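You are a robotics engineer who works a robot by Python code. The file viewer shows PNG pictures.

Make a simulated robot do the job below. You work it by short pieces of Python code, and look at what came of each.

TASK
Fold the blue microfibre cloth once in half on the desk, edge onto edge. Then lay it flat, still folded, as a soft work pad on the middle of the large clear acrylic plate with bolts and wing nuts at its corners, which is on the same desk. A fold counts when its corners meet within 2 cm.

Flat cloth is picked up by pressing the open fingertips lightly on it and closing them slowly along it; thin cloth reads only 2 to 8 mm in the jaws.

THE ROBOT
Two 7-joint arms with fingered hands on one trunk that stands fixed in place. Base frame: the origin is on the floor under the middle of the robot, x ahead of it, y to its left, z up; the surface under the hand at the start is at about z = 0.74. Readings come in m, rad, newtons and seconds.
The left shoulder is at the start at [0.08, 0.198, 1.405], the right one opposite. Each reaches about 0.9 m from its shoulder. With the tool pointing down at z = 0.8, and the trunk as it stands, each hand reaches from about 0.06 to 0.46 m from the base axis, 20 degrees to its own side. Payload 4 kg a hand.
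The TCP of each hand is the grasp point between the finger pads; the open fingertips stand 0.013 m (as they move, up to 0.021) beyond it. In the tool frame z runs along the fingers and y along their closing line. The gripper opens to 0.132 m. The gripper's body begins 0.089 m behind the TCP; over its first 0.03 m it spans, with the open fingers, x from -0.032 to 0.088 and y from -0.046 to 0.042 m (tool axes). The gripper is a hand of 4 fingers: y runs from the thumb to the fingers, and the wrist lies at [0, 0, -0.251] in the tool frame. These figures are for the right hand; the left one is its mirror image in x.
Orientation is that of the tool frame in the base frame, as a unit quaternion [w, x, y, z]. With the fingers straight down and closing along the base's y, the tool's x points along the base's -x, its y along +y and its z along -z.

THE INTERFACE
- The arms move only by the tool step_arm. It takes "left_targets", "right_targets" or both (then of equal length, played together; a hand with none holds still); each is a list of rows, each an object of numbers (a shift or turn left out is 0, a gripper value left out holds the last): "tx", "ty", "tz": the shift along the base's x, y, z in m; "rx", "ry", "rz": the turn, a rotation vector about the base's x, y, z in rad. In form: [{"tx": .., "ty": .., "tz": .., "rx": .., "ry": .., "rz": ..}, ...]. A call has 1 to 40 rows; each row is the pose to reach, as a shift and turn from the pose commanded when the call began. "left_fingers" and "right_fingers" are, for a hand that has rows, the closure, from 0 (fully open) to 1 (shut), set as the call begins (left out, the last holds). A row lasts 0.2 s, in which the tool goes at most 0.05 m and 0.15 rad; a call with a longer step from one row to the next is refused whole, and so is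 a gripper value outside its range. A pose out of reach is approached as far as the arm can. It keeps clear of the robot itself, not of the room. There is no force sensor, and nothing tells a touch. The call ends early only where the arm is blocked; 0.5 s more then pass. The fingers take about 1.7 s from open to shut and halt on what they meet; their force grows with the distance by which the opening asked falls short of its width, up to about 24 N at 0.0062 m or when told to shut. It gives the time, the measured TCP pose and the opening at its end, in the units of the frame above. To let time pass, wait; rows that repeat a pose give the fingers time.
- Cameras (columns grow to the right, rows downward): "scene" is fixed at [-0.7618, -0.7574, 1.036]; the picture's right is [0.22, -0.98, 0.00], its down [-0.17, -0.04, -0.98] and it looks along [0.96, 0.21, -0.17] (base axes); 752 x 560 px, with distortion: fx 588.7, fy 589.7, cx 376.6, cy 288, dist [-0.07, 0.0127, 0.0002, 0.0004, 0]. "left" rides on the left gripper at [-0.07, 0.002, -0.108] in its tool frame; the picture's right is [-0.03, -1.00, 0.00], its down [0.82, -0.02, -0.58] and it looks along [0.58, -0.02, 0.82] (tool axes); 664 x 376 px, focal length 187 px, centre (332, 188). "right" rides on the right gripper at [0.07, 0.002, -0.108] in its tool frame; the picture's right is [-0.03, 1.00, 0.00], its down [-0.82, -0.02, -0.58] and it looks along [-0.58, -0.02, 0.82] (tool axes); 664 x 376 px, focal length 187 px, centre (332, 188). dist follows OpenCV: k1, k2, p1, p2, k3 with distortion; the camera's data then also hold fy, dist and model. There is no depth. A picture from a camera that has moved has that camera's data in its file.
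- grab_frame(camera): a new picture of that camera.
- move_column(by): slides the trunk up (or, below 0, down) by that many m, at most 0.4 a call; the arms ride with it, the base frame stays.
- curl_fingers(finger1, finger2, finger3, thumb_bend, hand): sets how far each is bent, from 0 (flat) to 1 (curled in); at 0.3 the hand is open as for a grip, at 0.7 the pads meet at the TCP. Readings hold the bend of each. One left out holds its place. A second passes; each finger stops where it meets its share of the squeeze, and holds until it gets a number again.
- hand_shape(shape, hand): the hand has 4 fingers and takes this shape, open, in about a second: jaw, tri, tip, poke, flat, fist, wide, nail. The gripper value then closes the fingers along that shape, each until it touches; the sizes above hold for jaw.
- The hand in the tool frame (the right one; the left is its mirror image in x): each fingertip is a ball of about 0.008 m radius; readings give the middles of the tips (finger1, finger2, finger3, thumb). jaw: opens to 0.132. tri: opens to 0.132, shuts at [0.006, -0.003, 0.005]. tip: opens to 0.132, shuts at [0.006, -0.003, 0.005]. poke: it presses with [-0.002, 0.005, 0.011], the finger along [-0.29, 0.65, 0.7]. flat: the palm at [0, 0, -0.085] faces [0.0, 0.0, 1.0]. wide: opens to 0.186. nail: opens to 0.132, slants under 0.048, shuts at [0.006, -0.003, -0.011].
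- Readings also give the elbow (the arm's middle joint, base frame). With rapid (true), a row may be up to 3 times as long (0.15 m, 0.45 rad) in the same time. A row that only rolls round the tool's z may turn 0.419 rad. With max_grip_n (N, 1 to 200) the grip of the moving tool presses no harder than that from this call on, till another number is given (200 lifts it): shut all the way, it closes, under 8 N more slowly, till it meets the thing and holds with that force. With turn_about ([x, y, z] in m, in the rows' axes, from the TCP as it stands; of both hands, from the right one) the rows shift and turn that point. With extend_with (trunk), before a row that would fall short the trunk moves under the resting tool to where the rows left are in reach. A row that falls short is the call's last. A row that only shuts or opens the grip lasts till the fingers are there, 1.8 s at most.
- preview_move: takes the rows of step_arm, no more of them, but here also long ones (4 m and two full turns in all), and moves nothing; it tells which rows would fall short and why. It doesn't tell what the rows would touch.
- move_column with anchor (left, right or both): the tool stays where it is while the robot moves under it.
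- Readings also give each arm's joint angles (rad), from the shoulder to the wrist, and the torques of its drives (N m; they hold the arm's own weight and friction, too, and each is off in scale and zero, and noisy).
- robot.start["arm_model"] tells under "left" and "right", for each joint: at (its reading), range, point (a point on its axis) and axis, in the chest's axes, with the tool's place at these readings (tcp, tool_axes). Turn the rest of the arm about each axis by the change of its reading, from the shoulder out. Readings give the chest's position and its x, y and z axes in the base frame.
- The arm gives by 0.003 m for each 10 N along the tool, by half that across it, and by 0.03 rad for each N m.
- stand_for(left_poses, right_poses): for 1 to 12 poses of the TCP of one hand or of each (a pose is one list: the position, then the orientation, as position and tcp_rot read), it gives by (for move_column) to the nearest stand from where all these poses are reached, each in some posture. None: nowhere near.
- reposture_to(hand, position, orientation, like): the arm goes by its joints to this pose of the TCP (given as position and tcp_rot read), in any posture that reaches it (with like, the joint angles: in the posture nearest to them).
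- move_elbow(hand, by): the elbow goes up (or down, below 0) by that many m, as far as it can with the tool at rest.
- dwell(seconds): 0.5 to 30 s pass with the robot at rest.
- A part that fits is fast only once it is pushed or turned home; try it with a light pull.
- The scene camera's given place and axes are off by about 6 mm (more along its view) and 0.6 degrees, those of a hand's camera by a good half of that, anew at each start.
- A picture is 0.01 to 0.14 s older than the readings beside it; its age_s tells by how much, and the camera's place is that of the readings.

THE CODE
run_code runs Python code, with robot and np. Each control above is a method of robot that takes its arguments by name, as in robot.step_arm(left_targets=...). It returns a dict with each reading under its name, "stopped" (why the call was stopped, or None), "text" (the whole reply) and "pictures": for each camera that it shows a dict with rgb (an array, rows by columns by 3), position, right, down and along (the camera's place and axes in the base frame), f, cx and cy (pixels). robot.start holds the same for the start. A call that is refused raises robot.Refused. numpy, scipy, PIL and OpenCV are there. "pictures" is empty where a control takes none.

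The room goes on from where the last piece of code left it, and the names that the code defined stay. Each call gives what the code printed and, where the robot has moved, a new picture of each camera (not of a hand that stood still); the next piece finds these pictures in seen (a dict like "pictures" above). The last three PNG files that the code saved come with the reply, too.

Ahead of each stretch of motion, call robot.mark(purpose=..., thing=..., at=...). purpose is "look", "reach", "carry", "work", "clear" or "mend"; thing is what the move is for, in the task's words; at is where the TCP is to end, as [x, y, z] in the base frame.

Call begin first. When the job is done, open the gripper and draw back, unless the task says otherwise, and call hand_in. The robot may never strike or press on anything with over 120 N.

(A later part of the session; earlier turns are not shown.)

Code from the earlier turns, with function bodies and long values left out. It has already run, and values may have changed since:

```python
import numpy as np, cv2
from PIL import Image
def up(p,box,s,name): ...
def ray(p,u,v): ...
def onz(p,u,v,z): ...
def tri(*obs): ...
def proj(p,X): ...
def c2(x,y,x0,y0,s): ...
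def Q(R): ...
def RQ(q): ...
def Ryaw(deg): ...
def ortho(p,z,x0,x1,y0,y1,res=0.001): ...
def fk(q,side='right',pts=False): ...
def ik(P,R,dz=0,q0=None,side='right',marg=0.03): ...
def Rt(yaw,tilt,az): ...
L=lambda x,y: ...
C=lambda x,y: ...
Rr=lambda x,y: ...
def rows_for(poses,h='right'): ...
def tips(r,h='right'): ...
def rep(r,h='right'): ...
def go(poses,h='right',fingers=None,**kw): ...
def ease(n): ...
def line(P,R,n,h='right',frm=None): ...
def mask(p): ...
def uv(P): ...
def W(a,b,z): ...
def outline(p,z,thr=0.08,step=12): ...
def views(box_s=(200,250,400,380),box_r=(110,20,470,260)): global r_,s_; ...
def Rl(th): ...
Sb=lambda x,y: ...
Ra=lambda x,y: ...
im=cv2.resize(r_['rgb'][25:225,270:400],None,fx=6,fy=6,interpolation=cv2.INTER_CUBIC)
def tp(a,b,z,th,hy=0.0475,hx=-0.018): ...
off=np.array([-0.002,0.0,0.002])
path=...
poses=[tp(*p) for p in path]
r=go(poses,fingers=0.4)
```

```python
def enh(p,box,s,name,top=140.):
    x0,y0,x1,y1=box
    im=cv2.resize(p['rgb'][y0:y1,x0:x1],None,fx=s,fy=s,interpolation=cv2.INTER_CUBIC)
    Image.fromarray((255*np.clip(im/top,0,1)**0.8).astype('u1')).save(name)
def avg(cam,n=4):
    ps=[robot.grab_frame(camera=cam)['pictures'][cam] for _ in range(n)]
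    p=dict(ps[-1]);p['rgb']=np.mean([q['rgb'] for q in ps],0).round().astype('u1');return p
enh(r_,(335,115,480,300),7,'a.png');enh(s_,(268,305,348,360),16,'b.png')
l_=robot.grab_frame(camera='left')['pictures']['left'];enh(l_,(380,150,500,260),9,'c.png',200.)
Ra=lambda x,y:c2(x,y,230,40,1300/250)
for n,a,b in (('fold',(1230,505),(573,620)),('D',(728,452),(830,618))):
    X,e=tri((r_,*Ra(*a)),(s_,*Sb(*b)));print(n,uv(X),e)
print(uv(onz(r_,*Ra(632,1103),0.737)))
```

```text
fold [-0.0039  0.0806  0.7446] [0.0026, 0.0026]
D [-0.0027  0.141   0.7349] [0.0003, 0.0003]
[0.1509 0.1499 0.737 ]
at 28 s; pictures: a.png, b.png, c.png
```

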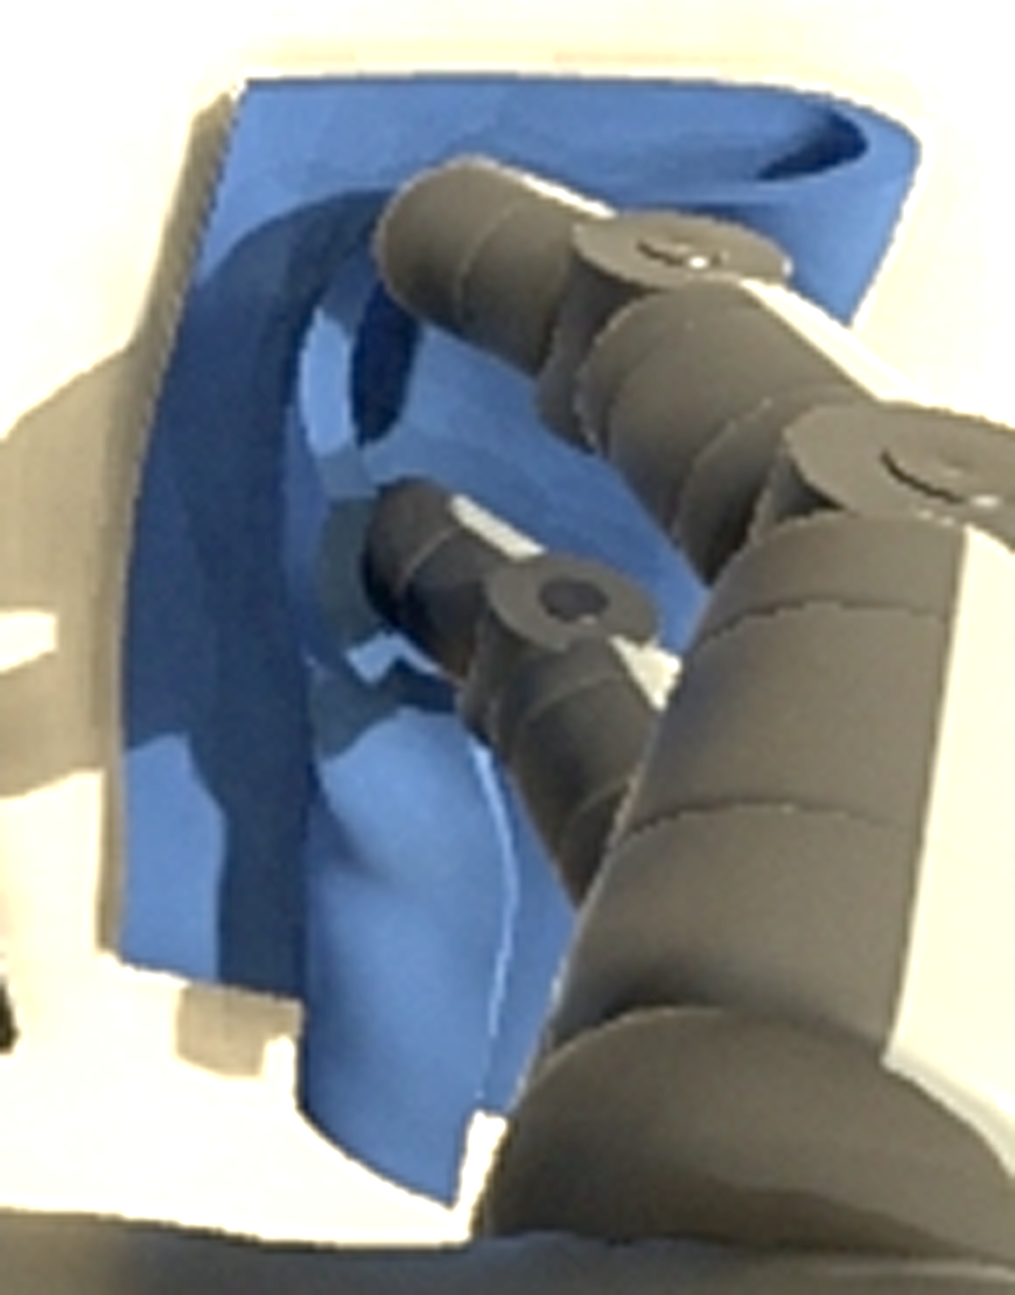

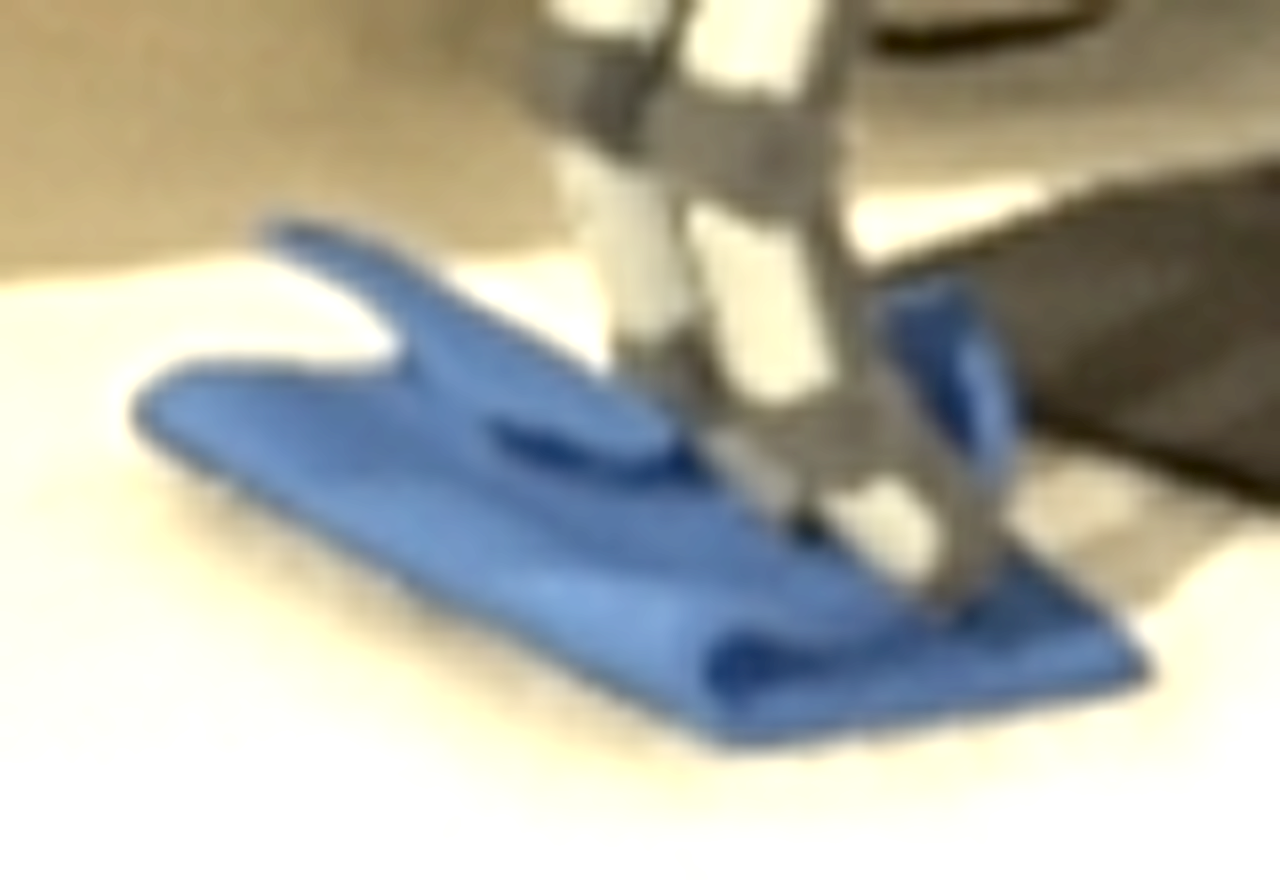

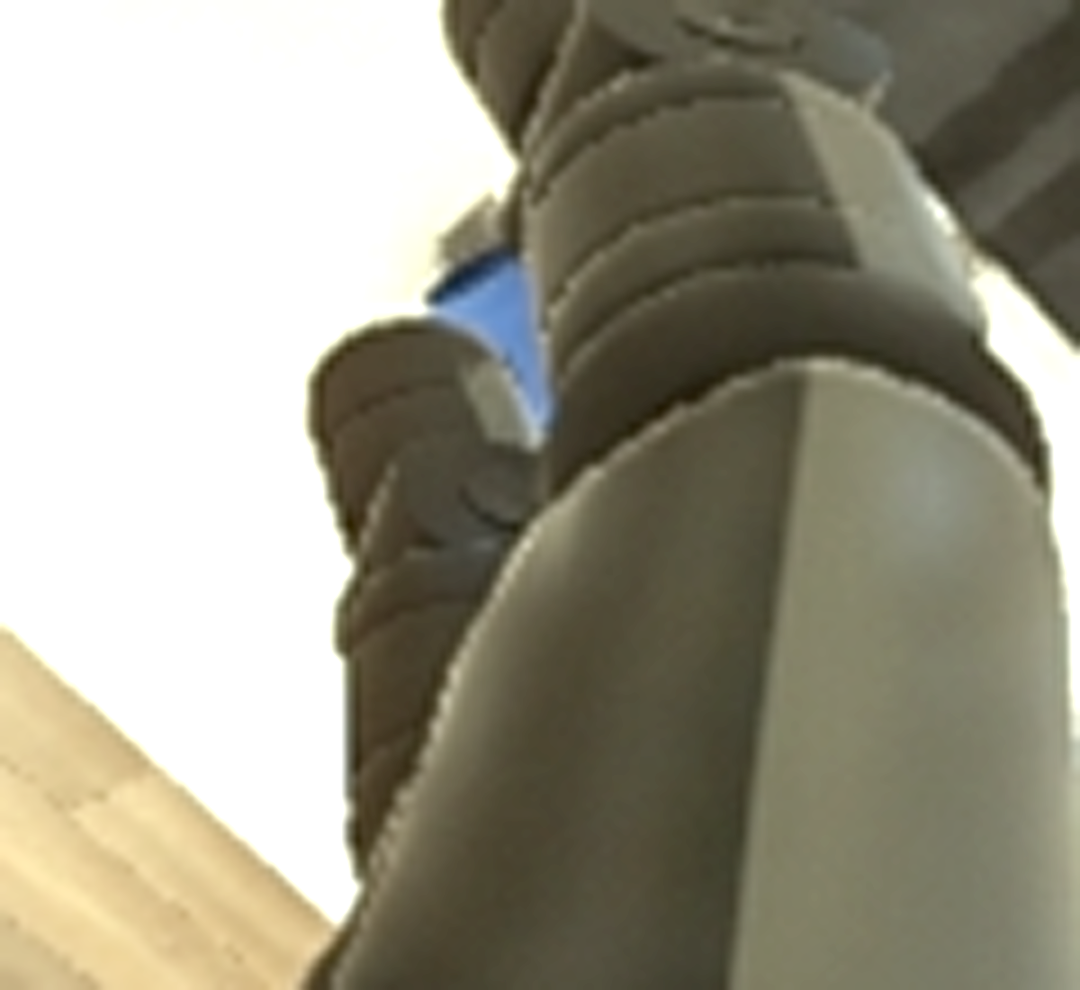

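```python
off=np.array([-0.0003,0.0004,0.0013])
path=[(0.047,0.117,0.7598,14),(0.054,0.115,0.7592,14),(0.062,0.114,0.7592,14),(0.070,0.113,0.7592,14),(0.078,0.113,0.7595,14)]
poses=[tp(*p) for p in path]
robot.mark(purpose='mend',thing='blue microfibre cloth',at=[float(x) for x in poses[-1][0]+off])
r=go(poses);print(uv(tips(r)))
views();enh(r_,(320,70,490,290),6,'a.png');enh(s_,(262,300,352,360),14,'b.png')
```

```text
t 29.4 stopped None pos [0.3277, -0.4256, 0.7742] err [-0.0004 -0.0004 -0.0003] rot err [ 0.002  0.002 -0.002] gap 0.0783
 bend [0.46, 0.46, 0.46, 0.47] tips [[0.0181, 0.0474, 0.004], [-0.0184, 0.0467, 0.0051], [-0.0182, -0.0482, 0.0063], [0.018, -0.0482, 0.0053]] tipz [0.759  0.7581 0.7796 0.7806]
 q [0.73, -0.367, 0.349, 1.524, 2.679, 1.503, -0.34] tau [0.02, 5.2, 6.85, 6.34, 0.02, -0.27, -0.03]
[[0.0414 0.1133 0.759 ]
 [0.0779 0.1143 0.7581]
 [0.0776 0.2067 0.7796]
 [0.0414 0.2064 0.7806]]
at 29 s; pictures: scene, right, a.png, b.png
```

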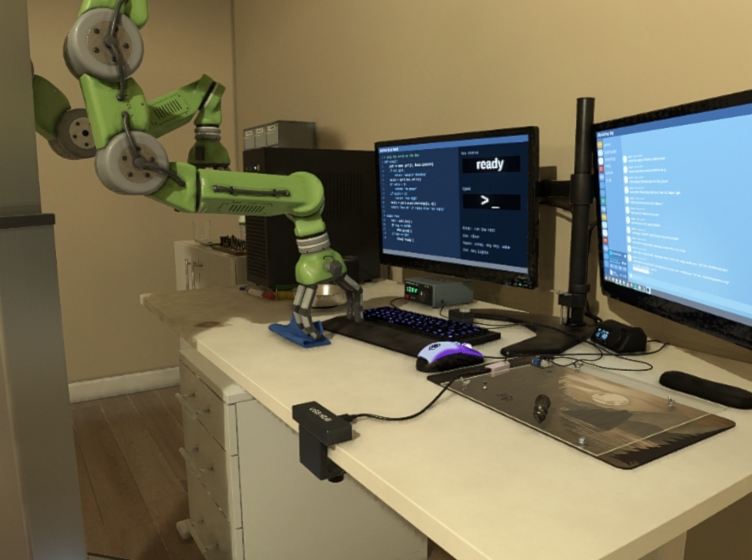

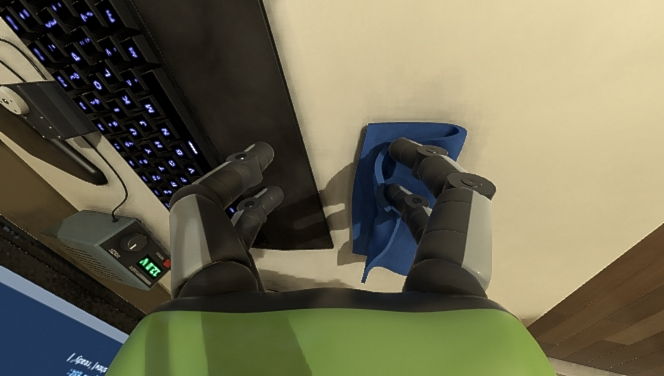

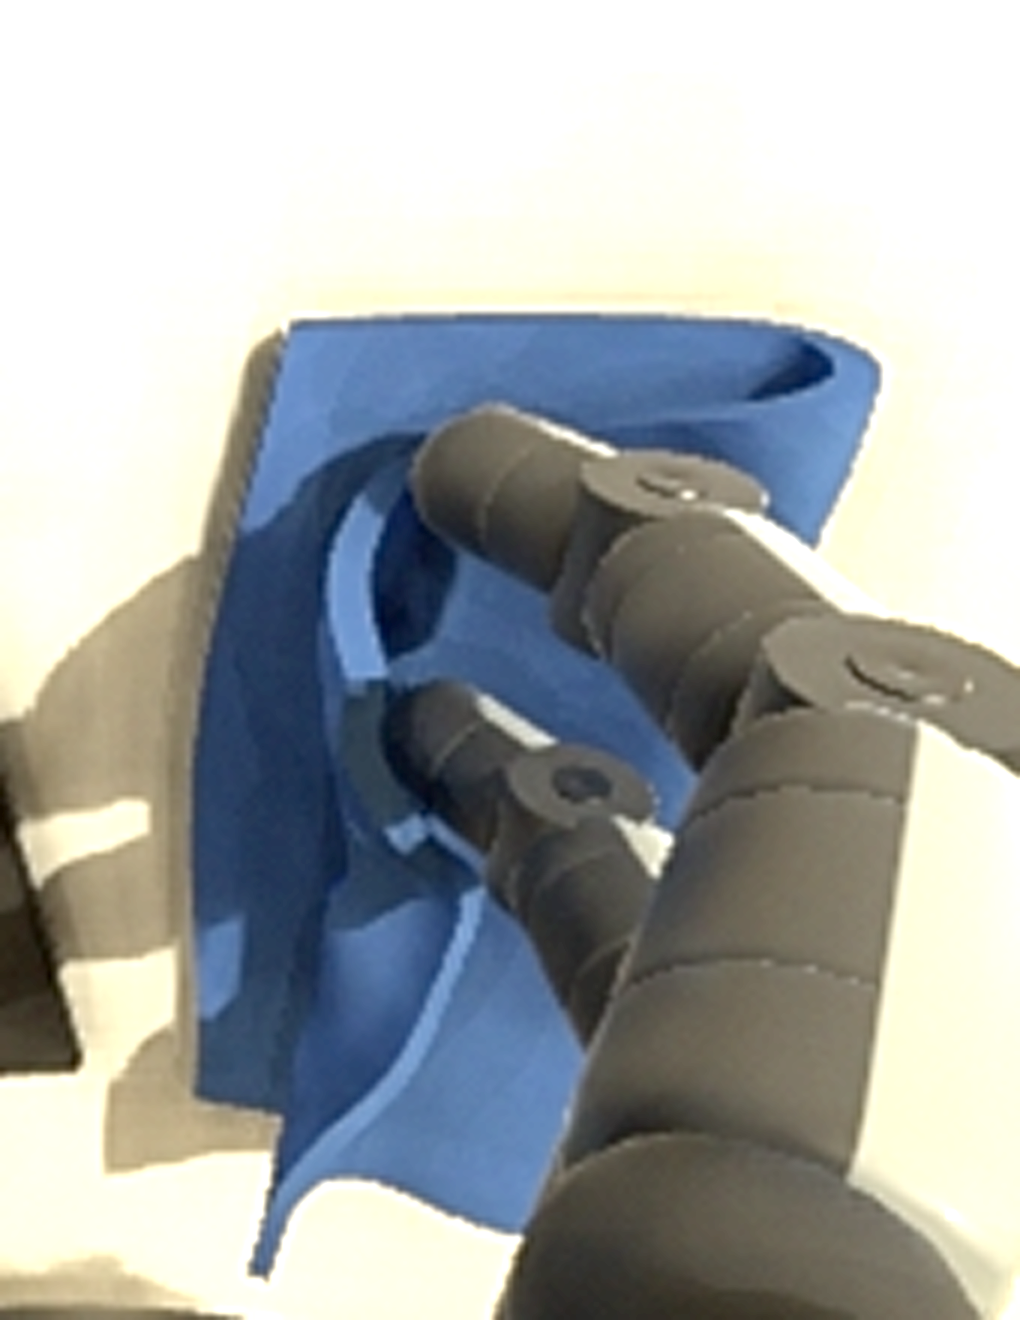

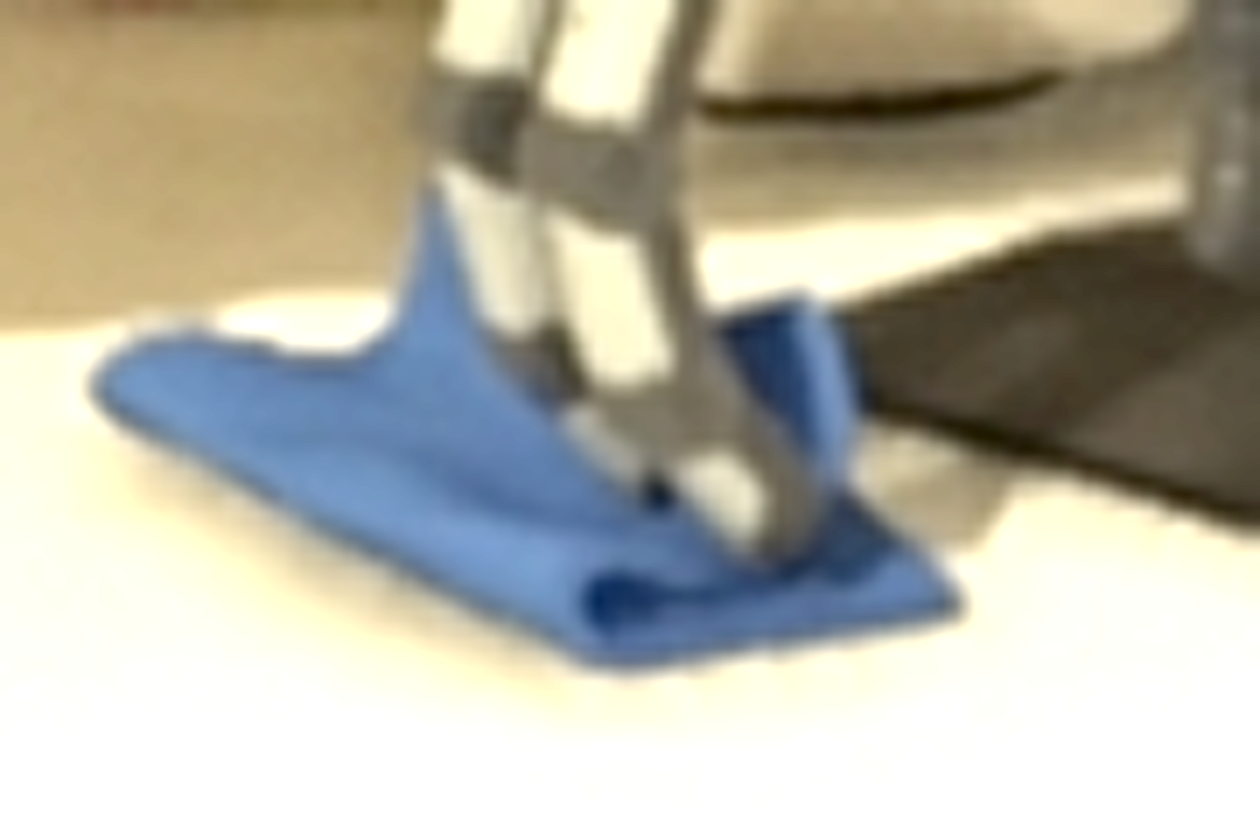

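```python
Ra=lambda x,y:c2(x,y,320,70,6);Sb=lambda x,y:c2(x,y,262,300,14)
for n,a,b in (('fold',(880,370),(583,605)),('D',(290,323),(965,605)),('B',(258,1278),(433,178)),('A',(365,690),(808,295))):
    X,e=tri((r_,*Ra(*a)),(s_,*Sb(*b)));print(n,uv(X),e)
print('C',uv(onz(r_,*Ra(197,1097),0.737)),'foldB',uv(onz(s_,*Sb(92,385),0.743)))
for a in ((410,835),(478,880),(455,970),(415,1065),(330,1150)):
    print(a,[uv(onz(r_,*Ra(*a),z)).round(3).tolist() for z in(0.75,0.76,0.77)],[((proj(s_,onz(r_,*Ra(*a),z))-[262,300]+.5)*14).round().tolist() for z in(0.75,0.76,0.77)])
for t in tips(r)[:2]:print((proj(r_,t)-[320,70]+.5)*6,(proj(s_,t)-[262,300]+.5)*14)
l_=robot.grab_frame(camera='left')['pictures']['left'];enh(l_,(380,150,500,260),9,'c.png',200.)
```

```text
fold [0.0292 0.0785 0.7443] [0.0022, 0.0022]
D [0.0313 0.1388 0.7345] [0.0003, 0.0003]
B [0.1976 0.1287 0.7647] [0.0004, 0.0004]
A [0.057  0.1263 0.775 ] [0.001, 0.001]
C [0.1858 0.1447 0.737 ] foldB [0.1803 0.0666 0.743 ]
(410, 835) [[0.098, 0.115, 0.75], [0.09, 0.116, 0.76], [0.081, 0.117, 0.77]] [[612.0, 416.0], [642.0, 359.0], [672.0, 301.0]]
(478, 880) [[0.105, 0.105, 0.75], [0.096, 0.107, 0.76], [0.087, 0.109, 0.77]] [[525.0, 415.0], [561.0, 358.0], [598.0, 300.0]]
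(455, 970) [[0.124, 0.105, 0.75], [0.114, 0.107, 0.76], [0.103, 0.109, 0.77]] [[474.0, 387.0], [513.0, 333.0], [553.0, 278.0]]
(415, 1065) [[0.148, 0.107, 0.75], [0.136, 0.109, 0.76], [0.123, 0.111, 0.77]] [[427.0, 352.0], [469.0, 301.0], [511.0, 249.0]]
(330, 1150) [[0.176, 0.118, 0.75], [0.162, 0.119, 0.76], [0.147, 0.12, 0.77]] [[425.0, 306.0], [466.0, 259.0], [508.0, 211.0]]
[504.6933 496.7583] [764.5917 440.7315]
[440.4462 758.1231] [662.9351 391.0916]
at 29 s; pictures: c.png
```

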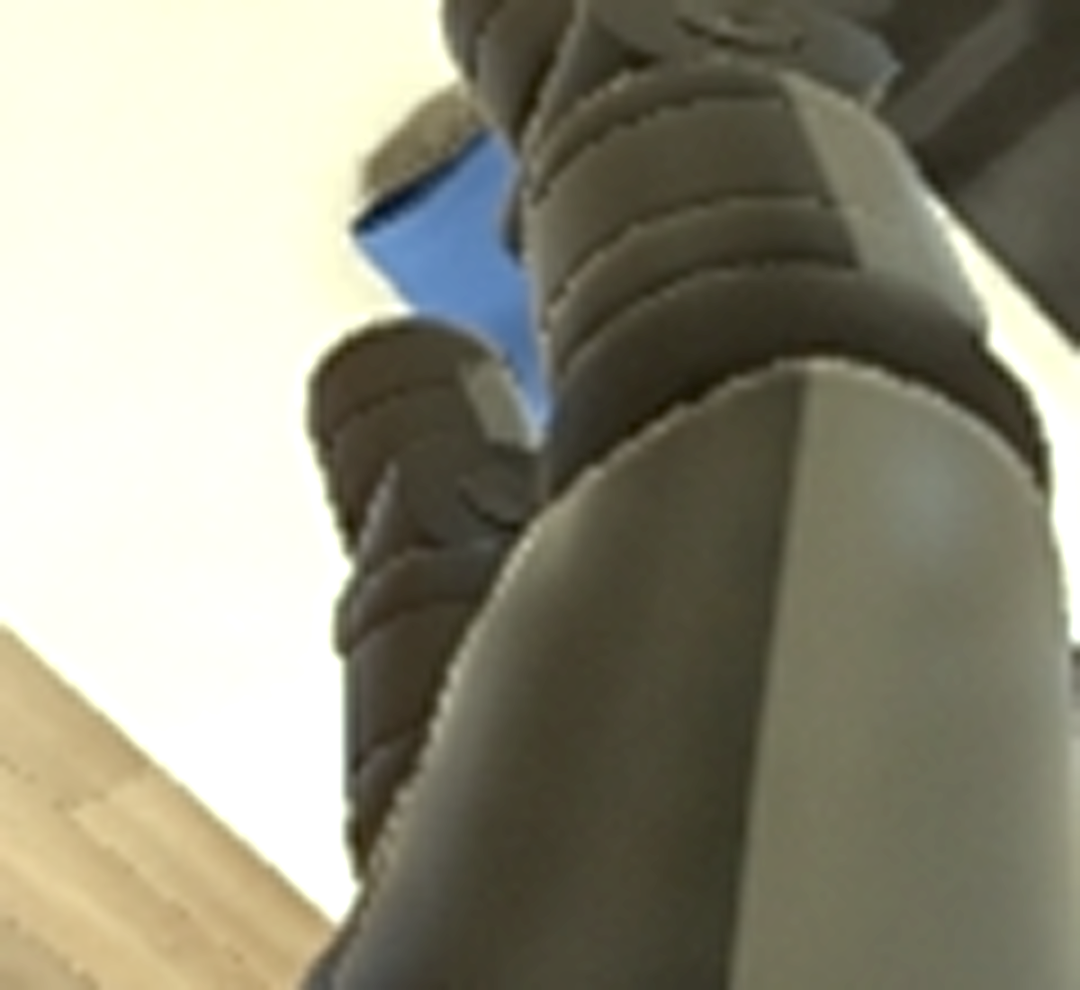

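```python
off=np.array([-0.0004,-0.0004,-0.0003])
path=[(0.077,0.109,0.761,14),(0.077,0.101,0.764,14),(0.083,0.092,0.766,14),(0.097,0.087,0.767,14),(0.114,0.086,0.767,14),(0.126,0.087,0.767,14)]
poses=[tp(*p) for p in path]
robot.mark(purpose='mend',thing='blue microfibre cloth',at=[float(x) for x in poses[-1][0]+off])
r=go(poses);print(uv(tips(r)))
views();enh(r_,(290,30,490,260),5.5,'a.png');enh(s_,(262,300,352,360),14,'b.png')
```

```text
t 31.0 stopped None pos [0.3448, -0.3713, 0.7842] err [-0.0007  0.0014  0.0006] rot err [ 0.001 -0.    -0.002] gap 0.0783
 bend [0.46, 0.46, 0.46, 0.47] tips [[0.0181, 0.0474, 0.004], [-0.0184, 0.0467, 0.0051], [-0.0182, -0.0482, 0.0063], [0.018, -0.0482, 0.0053]] tipz [0.7689 0.768  0.7897 0.7907]
 q [0.527, -0.433, 0.361, 1.599, 2.618, 1.536, -0.143] tau [0.25, 3.97, 6.7, 6.69, -0.04, -0.39, -0.04]
[[0.091  0.0853 0.7689]
 [0.1275 0.0863 0.768 ]
 [0.1271 0.1787 0.7897]
 [0.0909 0.1784 0.7907]]
at 31 s; pictures: scene, right, a.png, b.png
```

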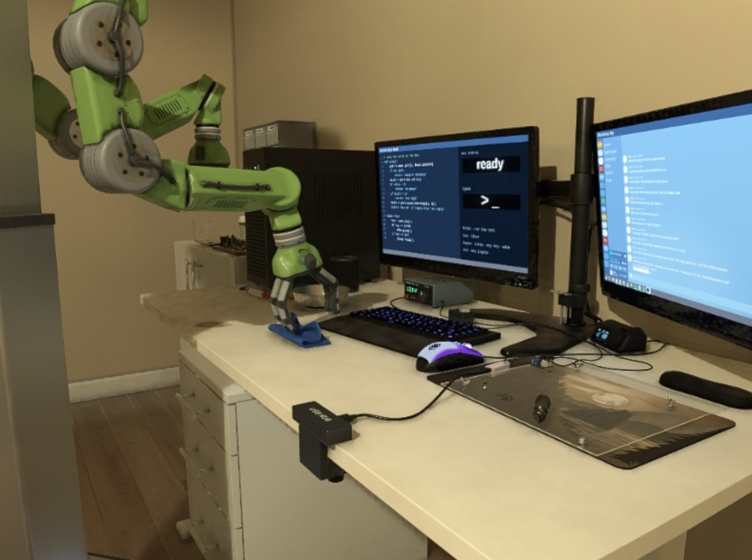

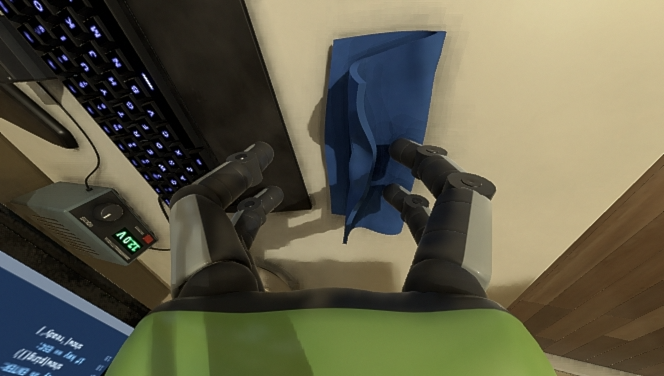

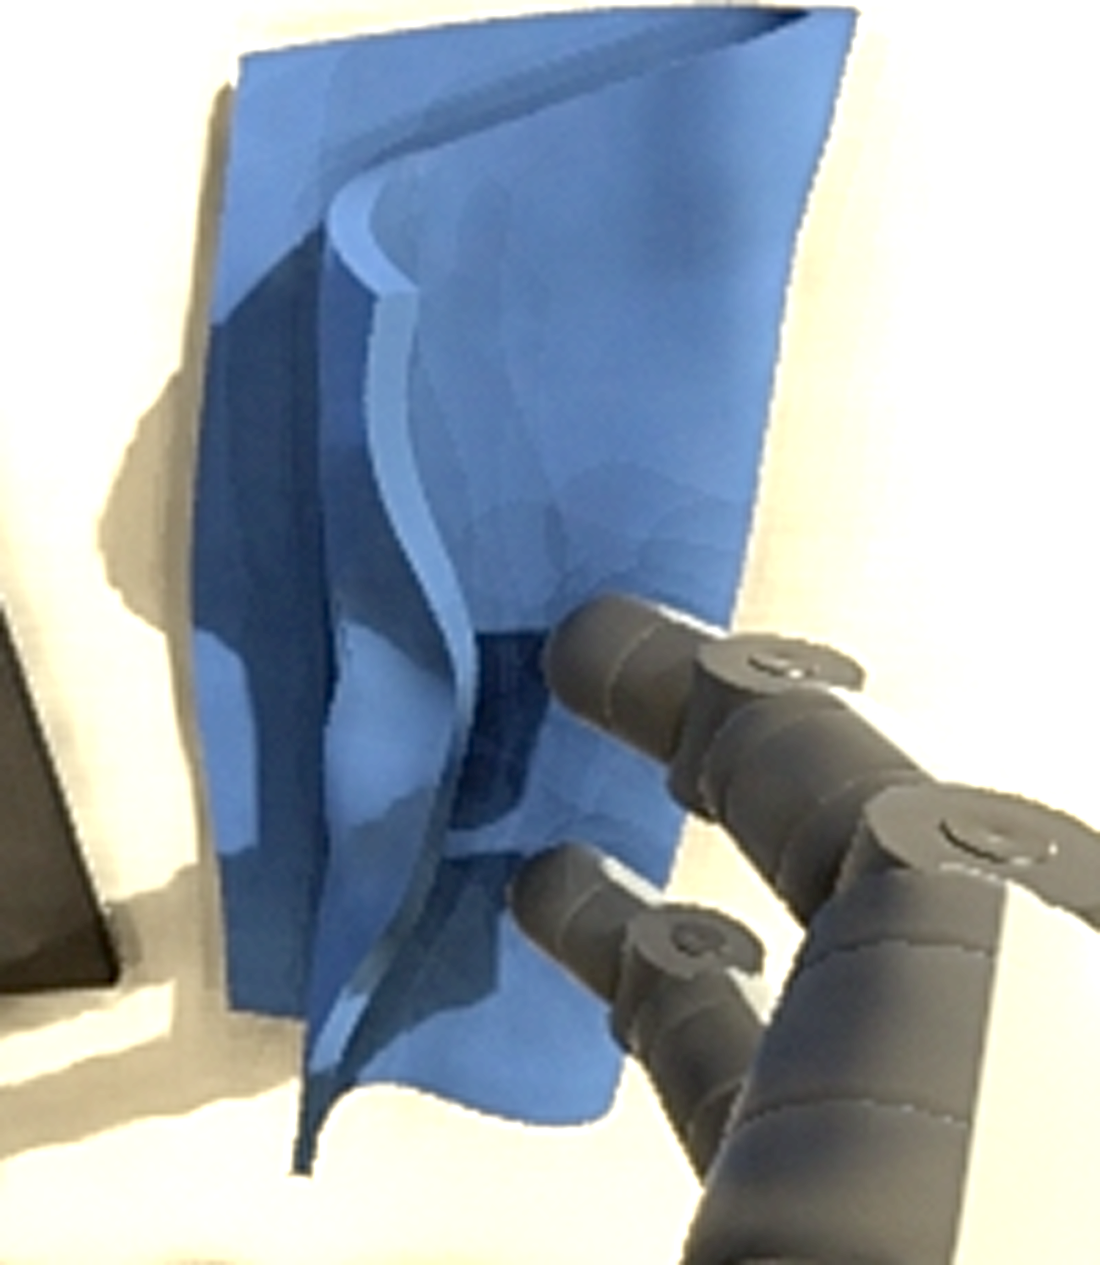

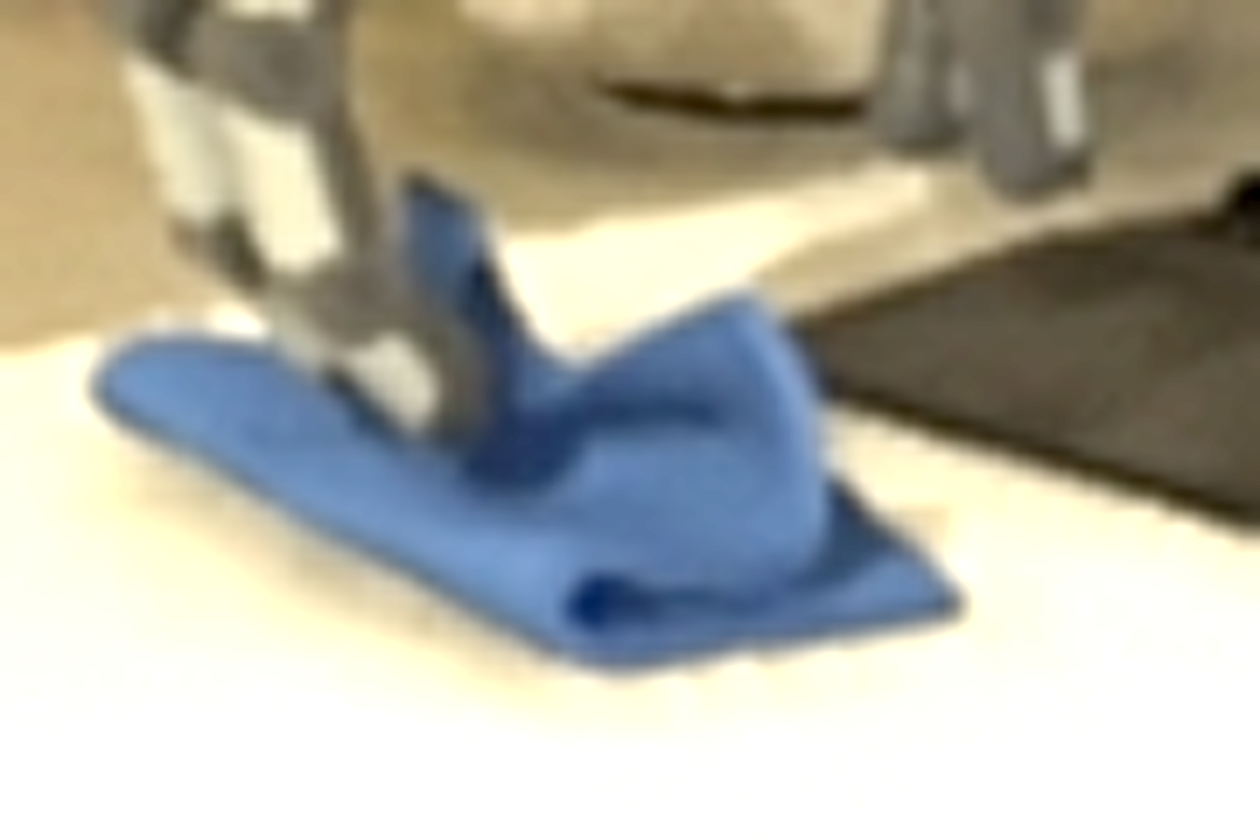

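```python
Ra=lambda x,y:c2(x,y,290,30,5.5)
for n,a,b in (('fold',(857,10),(560,610)),('D',(242,58),(965,605)),('B',(300,1172),(412,175)),('A',(395,292),(742,293)),('crease',(330,205),(825,540)),('foldB',(612,1110),(92,385)),('low',(465,700),(565,378))):
    X,e=tri((r_,*Ra(*a)),(s_,*Sb(*b)));print(n,uv(X),e)
print('C',uv(onz(r_,*Ra(228,1008),0.737)),'TCP',uv(r['right_position']))
off=np.array([-0.0007,0.0010,0.0006])
path=[(0.112,0.123,0.783,12),(0.118,0.120,0.779,8),(0.123,0.120,0.773,4),(0.125,0.120,0.769,1),(0.125,0.120,0.767,0)]
poses=[(W(a,b,z)-off,Rl(t)) for a,b,z,t in path]
robot.mark(purpose='mend',thing='blue microfibre cloth',at=[float(x) for x in poses[-1][0]+off])
r=go(poses,fingers=0.67);print(uv(tips(r)))
views();enh(r_,(240,20,440,260),5.5,'a.png');enh(s_,(262,300,352,360),14,'b.png')
```

```text
fold [0.0272 0.0749 0.7438] [0.0014, 0.0014]
D [0.029  0.1383 0.7354] [0.0008, 0.0008]
B [0.1943 0.1241 0.766 ] [0.0001, 0.0001]
A [0.049  0.1141 0.778 ] [0.0003, 0.0003]
crease [0.044  0.1251 0.743 ] [0.0016, 0.0016]
foldB [0.1894 0.0689 0.7414] [0.0011, 0.0011]
low [0.099  0.106  0.7568] [0.0023, 0.0023]
C [0.1834 0.1451 0.737 ] TCP [0.109  0.1303 0.7842]
t 32.6 stopped None pos [0.3472, -0.3535, 0.7679] err [-0.003   0.0003  0.0015] rot err [-0.    -0.004 -0.001] gap 0.0435
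 bend [0.57, 0.57, 0.57, 0.57] tips [[0.0181, 0.0288, 0.0049], [-0.0173, 0.0297, 0.0045], [-0.0185, -0.0302, 0.004], [0.0189, -0.0287, 0.0047]] tipz [0.7629 0.7634 0.7641 0.7632]
 q [0.529, -0.288, 0.384, 1.41, 2.574, 1.813, -0.276] tau [-0.61, 5.73, 7.63, 6.39, -0.09, -0.05, 0.04]
[[0.1048 0.0902 0.7629]
 [0.1402 0.0893 0.7634]
 [0.1413 0.1492 0.7641]
 [0.104  0.1477 0.7632]]
at 33 s; pictures: scene, right, a.png, b.png
```

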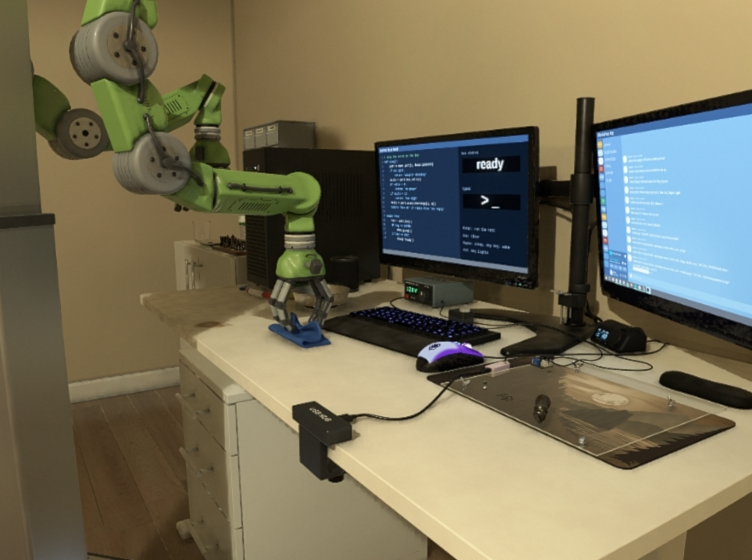

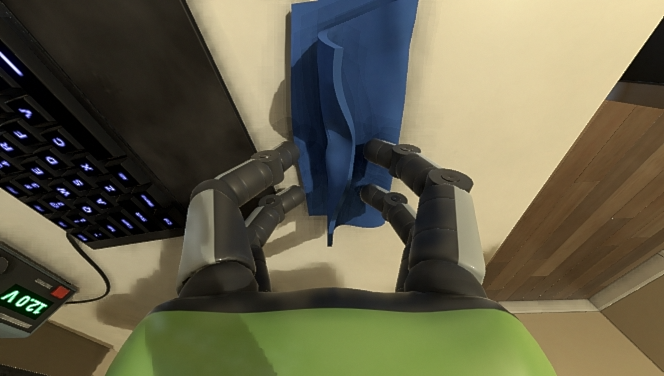

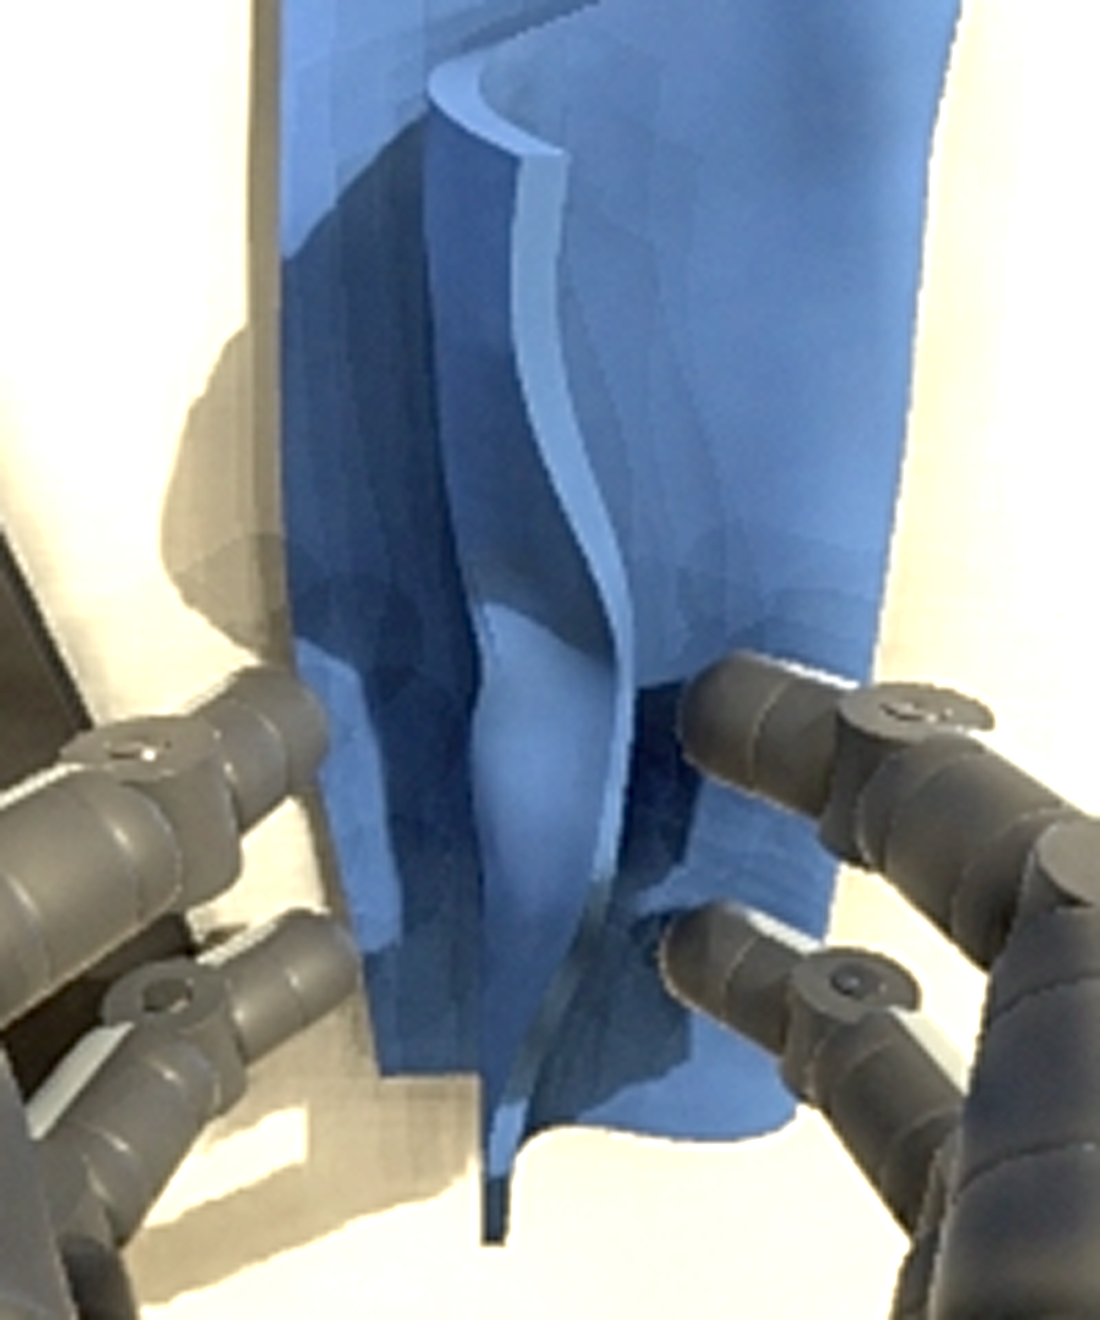

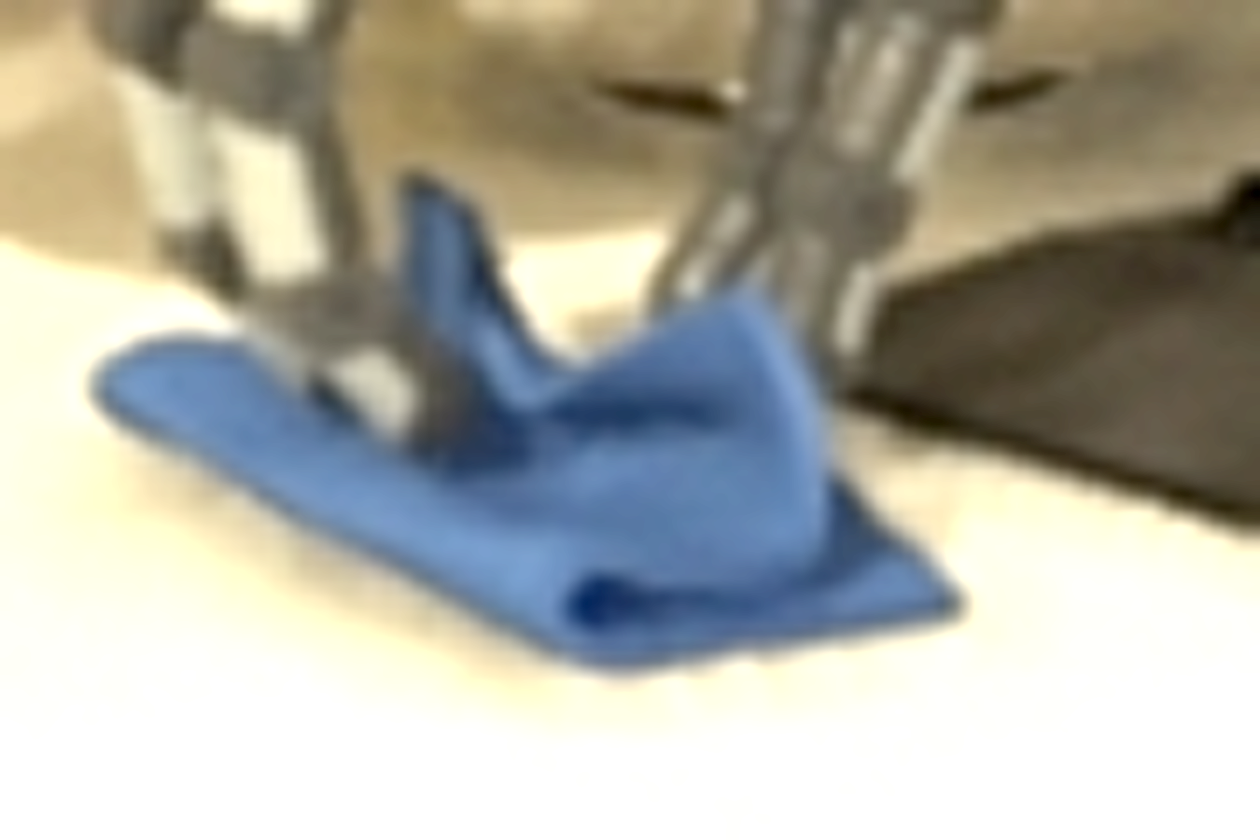

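```python
off=np.array([-0.0025,0.0003,0.0012])
path=[(0.125,0.117,0.7648,0),(0.126,0.116,0.763,0),(0.126,0.1165,0.7625,0)]
poses=[(W(a,b,z)-off,Rl(t)) for a,b,z,t in path]
robot.mark(purpose='mend',thing='blue microfibre cloth',at=[float(x) for x in poses[-1][0]+off])
r=go(poses,fingers=0.85);print(uv(tips(r)))
views();enh(r_,(240,20,440,260),5.5,'a.png');enh(s_,(262,300,352,360),14,'b.png')
```

```text
t 33.7 stopped None pos [0.3488, -0.3489, 0.763] err [-0.0015  0.001   0.0017] rot err [-0.    -0.004 -0.001] gap 0.0222
 bend [0.64, 0.65, 0.65, 0.63] tips [[0.0185, 0.0179, 0.0037], [-0.0185, 0.0176, 0.0053], [-0.018, -0.0171, 0.0052], [0.0178, -0.0184, 0.0049]] tipz [0.7592 0.7577 0.7579 0.7581]
 q [0.515, -0.283, 0.372, 1.403, 2.583, 1.792, -0.251] tau [-0.05, 5.78, 7.55, 6.3, -0.04, -0.1, -0.03]
[[0.1087 0.0988 0.7592]
 [0.1457 0.0991 0.7577]
 [0.1452 0.1338 0.7579]
 [0.1094 0.1351 0.7581]]
at 34 s; pictures: scene, right, a.png, b.png
```

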